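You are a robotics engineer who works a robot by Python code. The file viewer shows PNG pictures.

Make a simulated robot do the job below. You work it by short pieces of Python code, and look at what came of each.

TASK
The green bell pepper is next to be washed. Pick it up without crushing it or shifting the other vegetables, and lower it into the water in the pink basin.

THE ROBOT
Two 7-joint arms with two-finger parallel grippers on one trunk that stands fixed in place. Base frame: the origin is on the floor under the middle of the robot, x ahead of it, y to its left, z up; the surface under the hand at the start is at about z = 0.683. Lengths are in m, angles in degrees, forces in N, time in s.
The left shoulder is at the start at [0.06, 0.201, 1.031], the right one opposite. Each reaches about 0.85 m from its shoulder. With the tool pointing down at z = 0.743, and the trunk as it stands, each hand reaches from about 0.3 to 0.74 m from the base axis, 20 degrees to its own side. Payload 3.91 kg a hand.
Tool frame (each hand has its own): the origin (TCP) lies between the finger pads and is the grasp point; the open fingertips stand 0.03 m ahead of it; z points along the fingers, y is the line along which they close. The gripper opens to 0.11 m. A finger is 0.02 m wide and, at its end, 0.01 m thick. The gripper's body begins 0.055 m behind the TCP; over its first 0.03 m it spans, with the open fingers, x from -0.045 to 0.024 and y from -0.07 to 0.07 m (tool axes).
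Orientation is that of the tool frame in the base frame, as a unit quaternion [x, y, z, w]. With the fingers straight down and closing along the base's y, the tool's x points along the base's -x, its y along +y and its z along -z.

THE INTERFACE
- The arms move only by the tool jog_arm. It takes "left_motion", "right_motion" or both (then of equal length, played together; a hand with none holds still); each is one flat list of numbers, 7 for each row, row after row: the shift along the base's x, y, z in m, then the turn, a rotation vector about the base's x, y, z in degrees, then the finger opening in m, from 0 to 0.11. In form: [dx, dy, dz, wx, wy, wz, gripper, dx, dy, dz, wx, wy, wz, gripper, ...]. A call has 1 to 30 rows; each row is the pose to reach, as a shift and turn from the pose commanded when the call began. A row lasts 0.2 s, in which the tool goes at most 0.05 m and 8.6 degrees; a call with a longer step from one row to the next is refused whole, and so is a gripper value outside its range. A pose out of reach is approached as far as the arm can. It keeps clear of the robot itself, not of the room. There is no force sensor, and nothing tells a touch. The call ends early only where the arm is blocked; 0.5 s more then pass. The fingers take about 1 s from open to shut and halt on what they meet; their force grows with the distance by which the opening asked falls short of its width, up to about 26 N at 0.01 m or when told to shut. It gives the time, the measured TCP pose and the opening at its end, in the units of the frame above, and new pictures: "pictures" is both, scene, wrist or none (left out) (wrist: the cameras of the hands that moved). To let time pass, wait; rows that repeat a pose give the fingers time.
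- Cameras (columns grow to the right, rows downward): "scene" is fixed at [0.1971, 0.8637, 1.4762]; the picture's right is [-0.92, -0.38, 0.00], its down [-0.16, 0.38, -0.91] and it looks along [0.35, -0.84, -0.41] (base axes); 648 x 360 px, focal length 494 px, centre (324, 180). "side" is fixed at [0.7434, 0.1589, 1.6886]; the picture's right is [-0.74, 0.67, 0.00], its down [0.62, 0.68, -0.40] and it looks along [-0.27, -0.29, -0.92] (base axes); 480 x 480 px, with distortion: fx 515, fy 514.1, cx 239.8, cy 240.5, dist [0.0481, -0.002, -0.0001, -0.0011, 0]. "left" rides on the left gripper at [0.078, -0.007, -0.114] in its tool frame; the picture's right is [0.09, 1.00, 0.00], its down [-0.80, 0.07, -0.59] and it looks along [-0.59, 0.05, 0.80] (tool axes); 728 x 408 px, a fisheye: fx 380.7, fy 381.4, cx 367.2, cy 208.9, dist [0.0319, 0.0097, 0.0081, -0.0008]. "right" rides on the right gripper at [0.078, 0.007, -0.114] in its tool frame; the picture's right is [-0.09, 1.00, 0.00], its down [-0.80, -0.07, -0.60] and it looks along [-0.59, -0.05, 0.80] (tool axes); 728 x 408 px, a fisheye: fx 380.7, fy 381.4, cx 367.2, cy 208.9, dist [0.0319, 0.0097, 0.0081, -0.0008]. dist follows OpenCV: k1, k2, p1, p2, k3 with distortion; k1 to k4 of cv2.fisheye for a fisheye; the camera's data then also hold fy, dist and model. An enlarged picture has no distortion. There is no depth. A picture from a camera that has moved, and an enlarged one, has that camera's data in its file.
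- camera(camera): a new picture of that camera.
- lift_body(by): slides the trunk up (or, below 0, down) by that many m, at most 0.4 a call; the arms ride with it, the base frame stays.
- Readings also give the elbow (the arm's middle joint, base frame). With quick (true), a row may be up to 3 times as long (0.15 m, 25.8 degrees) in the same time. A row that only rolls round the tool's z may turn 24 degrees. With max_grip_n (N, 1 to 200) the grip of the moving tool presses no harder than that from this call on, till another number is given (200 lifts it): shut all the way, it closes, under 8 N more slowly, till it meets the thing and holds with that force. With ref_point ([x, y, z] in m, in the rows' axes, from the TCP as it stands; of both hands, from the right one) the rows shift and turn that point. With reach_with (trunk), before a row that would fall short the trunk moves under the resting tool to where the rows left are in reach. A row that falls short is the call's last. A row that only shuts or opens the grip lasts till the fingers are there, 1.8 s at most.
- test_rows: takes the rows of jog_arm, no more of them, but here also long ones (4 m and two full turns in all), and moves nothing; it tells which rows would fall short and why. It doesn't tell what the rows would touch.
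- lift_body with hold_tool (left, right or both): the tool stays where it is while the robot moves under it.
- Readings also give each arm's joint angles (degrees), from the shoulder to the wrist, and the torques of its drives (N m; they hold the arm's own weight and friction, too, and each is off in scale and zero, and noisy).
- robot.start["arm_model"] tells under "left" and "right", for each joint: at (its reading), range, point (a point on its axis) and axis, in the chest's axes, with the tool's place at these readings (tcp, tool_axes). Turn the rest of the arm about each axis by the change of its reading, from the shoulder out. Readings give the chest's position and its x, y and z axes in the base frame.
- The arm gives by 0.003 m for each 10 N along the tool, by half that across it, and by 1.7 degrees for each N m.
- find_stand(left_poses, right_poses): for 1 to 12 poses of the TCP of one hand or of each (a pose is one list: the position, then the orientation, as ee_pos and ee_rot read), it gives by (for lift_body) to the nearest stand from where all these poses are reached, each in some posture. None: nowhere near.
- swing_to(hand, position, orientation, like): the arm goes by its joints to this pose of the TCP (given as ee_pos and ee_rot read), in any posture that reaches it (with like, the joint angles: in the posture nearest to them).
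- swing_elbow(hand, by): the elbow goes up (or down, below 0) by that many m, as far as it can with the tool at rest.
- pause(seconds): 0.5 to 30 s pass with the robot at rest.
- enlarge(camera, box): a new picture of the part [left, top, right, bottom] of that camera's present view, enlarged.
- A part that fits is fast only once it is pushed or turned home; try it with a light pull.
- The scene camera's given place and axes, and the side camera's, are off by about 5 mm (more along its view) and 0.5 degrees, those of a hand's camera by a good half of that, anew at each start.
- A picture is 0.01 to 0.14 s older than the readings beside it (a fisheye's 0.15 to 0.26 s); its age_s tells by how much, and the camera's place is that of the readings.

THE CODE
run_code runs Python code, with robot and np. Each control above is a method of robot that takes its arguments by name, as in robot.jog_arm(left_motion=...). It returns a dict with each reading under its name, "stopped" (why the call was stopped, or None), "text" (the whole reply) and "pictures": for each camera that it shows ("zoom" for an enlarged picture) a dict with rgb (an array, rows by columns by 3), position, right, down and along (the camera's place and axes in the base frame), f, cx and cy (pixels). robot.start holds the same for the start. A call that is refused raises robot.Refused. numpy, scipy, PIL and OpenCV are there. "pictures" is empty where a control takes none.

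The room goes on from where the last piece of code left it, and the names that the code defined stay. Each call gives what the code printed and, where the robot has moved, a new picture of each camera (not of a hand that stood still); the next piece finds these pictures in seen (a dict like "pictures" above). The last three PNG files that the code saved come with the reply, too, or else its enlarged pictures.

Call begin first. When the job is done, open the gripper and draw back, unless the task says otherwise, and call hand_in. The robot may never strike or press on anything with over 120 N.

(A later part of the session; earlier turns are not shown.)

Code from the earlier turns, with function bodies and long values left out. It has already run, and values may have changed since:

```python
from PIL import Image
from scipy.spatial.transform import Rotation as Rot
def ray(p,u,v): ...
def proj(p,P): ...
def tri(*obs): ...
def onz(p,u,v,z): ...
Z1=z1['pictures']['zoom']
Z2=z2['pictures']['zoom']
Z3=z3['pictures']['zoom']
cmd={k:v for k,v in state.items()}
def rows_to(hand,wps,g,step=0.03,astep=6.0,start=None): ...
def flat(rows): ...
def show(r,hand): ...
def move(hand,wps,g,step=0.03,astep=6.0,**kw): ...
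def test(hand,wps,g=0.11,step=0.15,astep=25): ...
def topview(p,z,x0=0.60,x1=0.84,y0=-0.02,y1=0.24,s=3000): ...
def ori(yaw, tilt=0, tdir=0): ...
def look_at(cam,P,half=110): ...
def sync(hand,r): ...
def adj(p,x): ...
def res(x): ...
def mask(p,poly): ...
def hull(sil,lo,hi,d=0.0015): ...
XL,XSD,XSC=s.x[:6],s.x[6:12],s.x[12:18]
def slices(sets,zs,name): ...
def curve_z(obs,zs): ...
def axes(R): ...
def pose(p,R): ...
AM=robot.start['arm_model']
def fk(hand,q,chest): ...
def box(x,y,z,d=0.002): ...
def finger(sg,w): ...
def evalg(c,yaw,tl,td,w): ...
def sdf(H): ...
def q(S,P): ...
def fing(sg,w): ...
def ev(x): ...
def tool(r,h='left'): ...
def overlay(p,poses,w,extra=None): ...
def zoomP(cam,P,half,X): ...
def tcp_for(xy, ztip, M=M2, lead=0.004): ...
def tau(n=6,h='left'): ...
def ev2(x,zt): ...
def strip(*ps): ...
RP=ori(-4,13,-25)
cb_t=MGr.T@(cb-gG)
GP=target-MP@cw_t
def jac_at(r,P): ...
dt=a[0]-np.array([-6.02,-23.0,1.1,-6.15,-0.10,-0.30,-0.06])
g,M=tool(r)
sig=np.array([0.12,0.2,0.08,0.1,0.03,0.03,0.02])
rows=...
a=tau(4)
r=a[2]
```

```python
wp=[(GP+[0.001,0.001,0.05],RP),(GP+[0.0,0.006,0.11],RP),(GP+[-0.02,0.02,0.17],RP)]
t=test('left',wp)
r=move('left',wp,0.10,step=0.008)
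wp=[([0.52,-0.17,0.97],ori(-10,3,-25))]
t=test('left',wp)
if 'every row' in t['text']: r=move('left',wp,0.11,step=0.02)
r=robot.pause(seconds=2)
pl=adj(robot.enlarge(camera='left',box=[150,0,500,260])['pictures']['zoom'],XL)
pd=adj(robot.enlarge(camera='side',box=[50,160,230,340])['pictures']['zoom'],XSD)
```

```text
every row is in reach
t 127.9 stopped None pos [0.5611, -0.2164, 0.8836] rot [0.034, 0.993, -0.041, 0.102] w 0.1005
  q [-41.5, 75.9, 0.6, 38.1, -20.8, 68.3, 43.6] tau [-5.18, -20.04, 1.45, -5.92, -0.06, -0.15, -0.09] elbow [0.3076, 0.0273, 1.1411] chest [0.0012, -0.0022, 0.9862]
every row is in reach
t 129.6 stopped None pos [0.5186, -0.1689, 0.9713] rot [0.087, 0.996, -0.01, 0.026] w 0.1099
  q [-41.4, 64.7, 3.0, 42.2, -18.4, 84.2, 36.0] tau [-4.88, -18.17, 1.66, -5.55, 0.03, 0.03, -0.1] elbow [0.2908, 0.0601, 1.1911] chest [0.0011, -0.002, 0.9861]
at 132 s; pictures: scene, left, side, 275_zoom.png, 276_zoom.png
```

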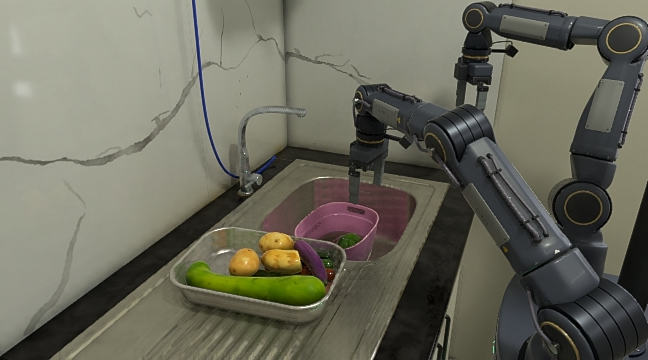

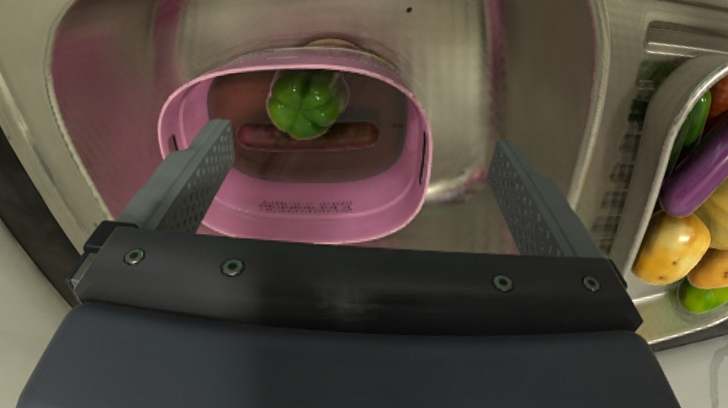

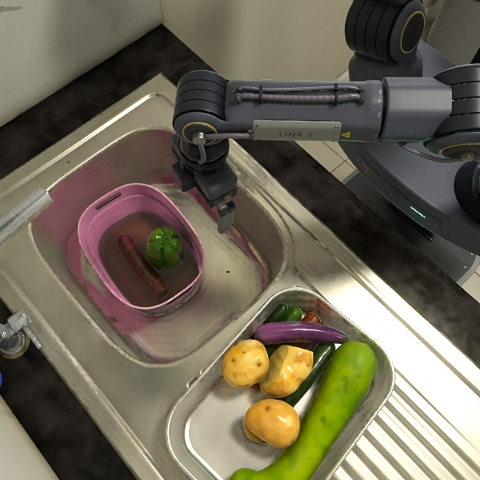

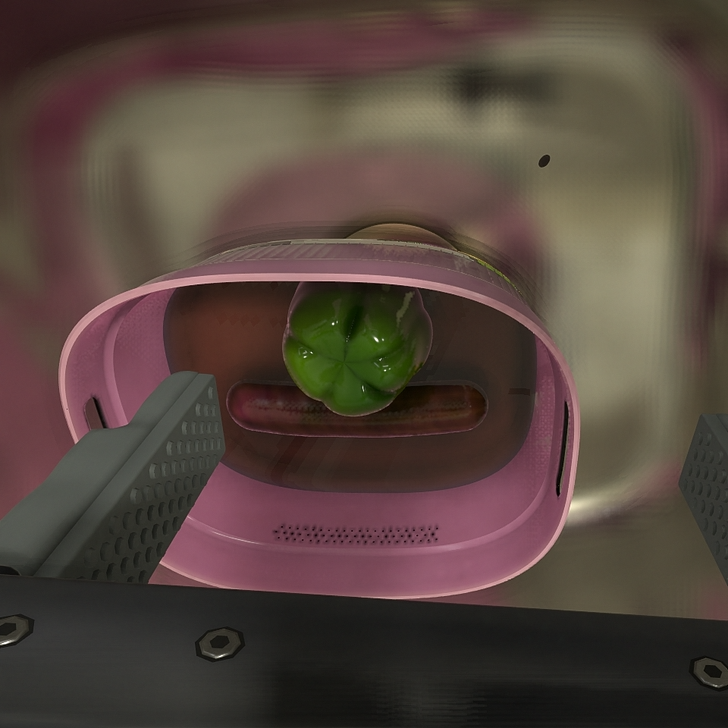

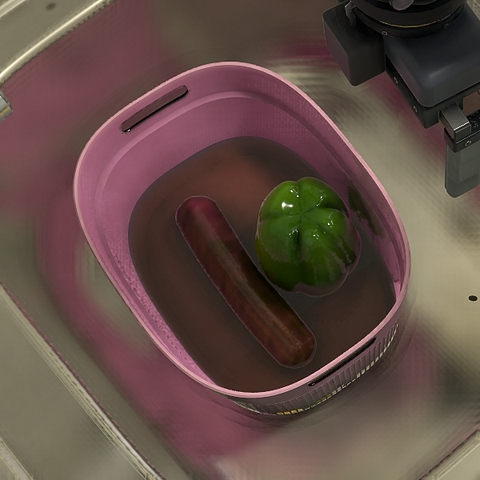

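```python
wp=[([0.46,0.0,1.07],ori(0))]
t=test('left',wp)
if 'every row' in t['text']: r=move('left',wp,0.11,step=0.025)
r=robot.pause(seconds=3)
N1=robot.enlarge(camera='side',box=[160,330,310,480])['pictures']['zoom']
N2=robot.enlarge(camera='scene',box=[165,200,355,330])['pictures']['zoom']
N3=robot.enlarge(camera='side',box=[50,160,230,340])['pictures']['zoom']
def blend(a,b): return ((a['rgb'].astype(int)+b['rgb'])//2).astype(np.uint8)
Image.fromarray(np.hstack([Z2['rgb'],N2['rgb']])).save('c1.png')
Image.fromarray(np.hstack([Z1['rgb'],N1['rgb'],blend(Z1,N1)])).save('c2.png')
Image.fromarray(np.hstack([Z3['rgb'],N3['rgb'],blend(Z3,N3)])).save('c3.png')
```

```text
every row is in reach
t 133.8 stopped None pos [0.4578, 0.0008, 1.0697] rot [-0.001, 1.0, 0.0, 0.0] w 0.1099
  q [-34.7, 33.6, 2.0, 70.8, -17.2, 87.8, 38.9] tau [-4.39, -12.18, 2.0, -5.25, -0.05, -0.07, -0.05] elbow [0.2153, 0.1977, 1.2866] chest [0.0003, -0.002, 0.9853]
at 137 s; pictures: scene, left, side, c1.png, c2.png, c3.png
```

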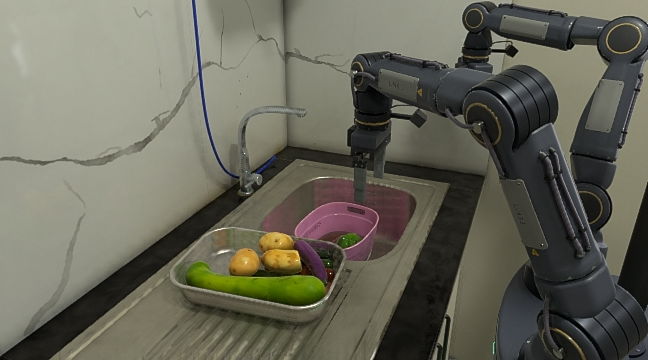

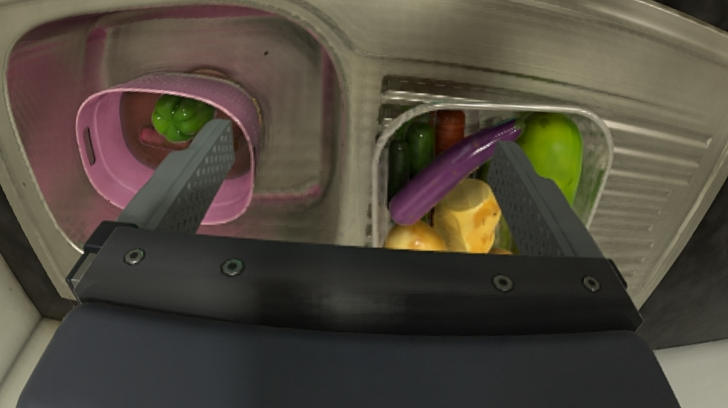

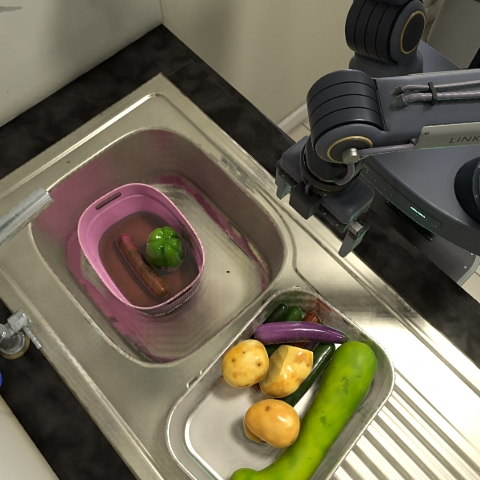

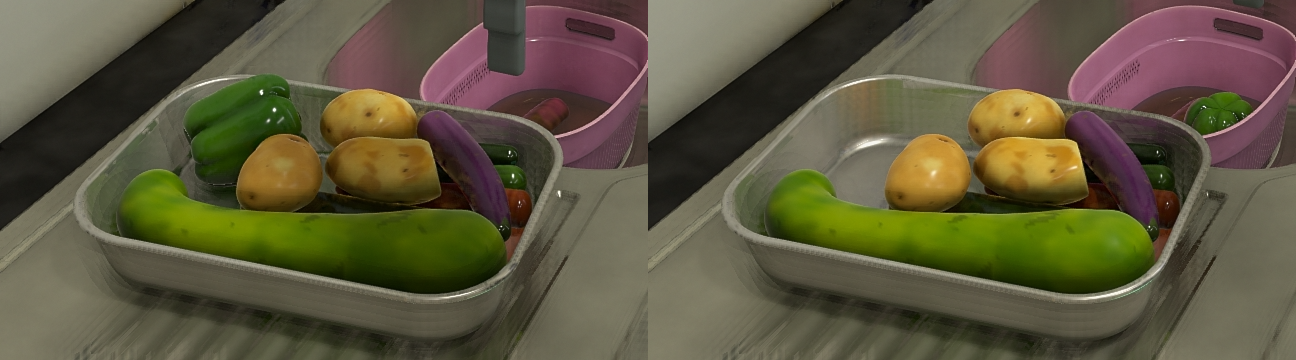

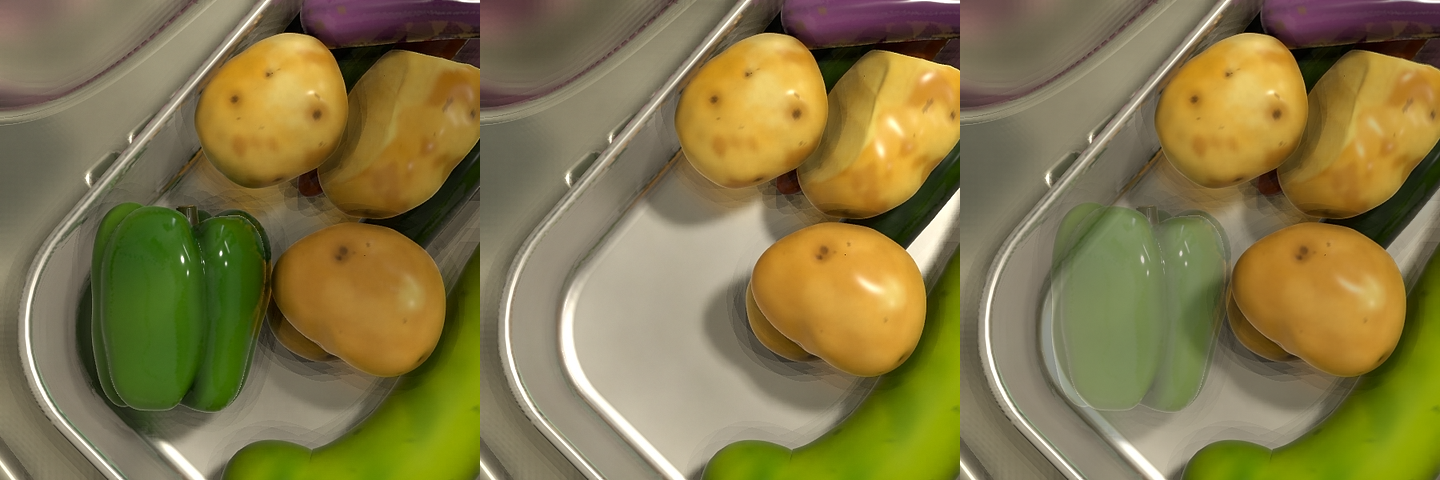

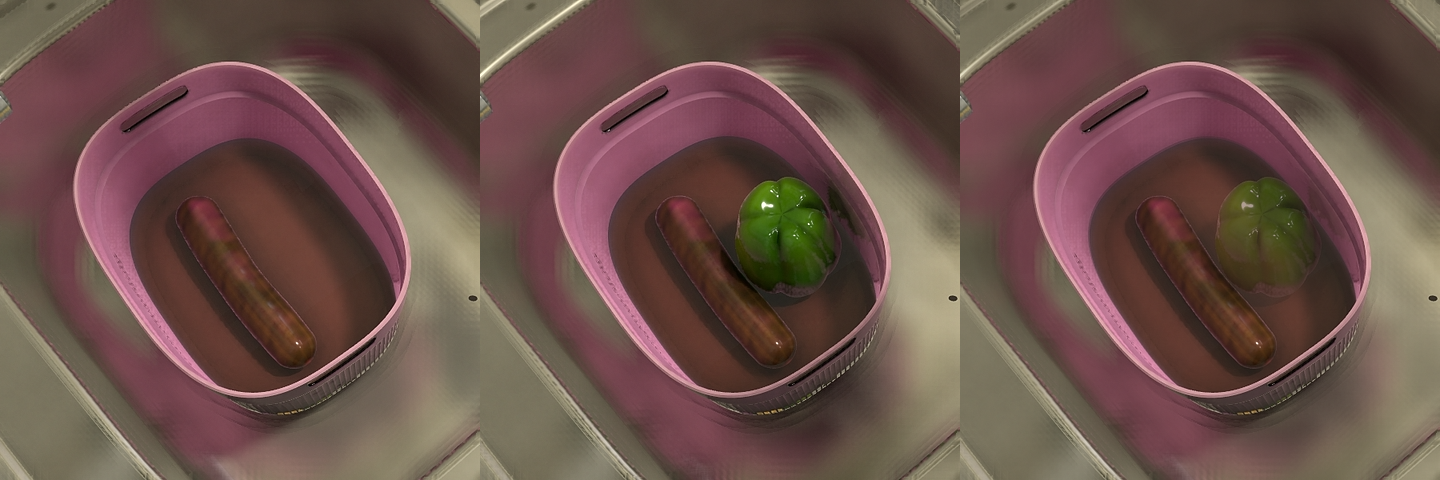

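Request:
hand_in()

```text
Handed in.
```

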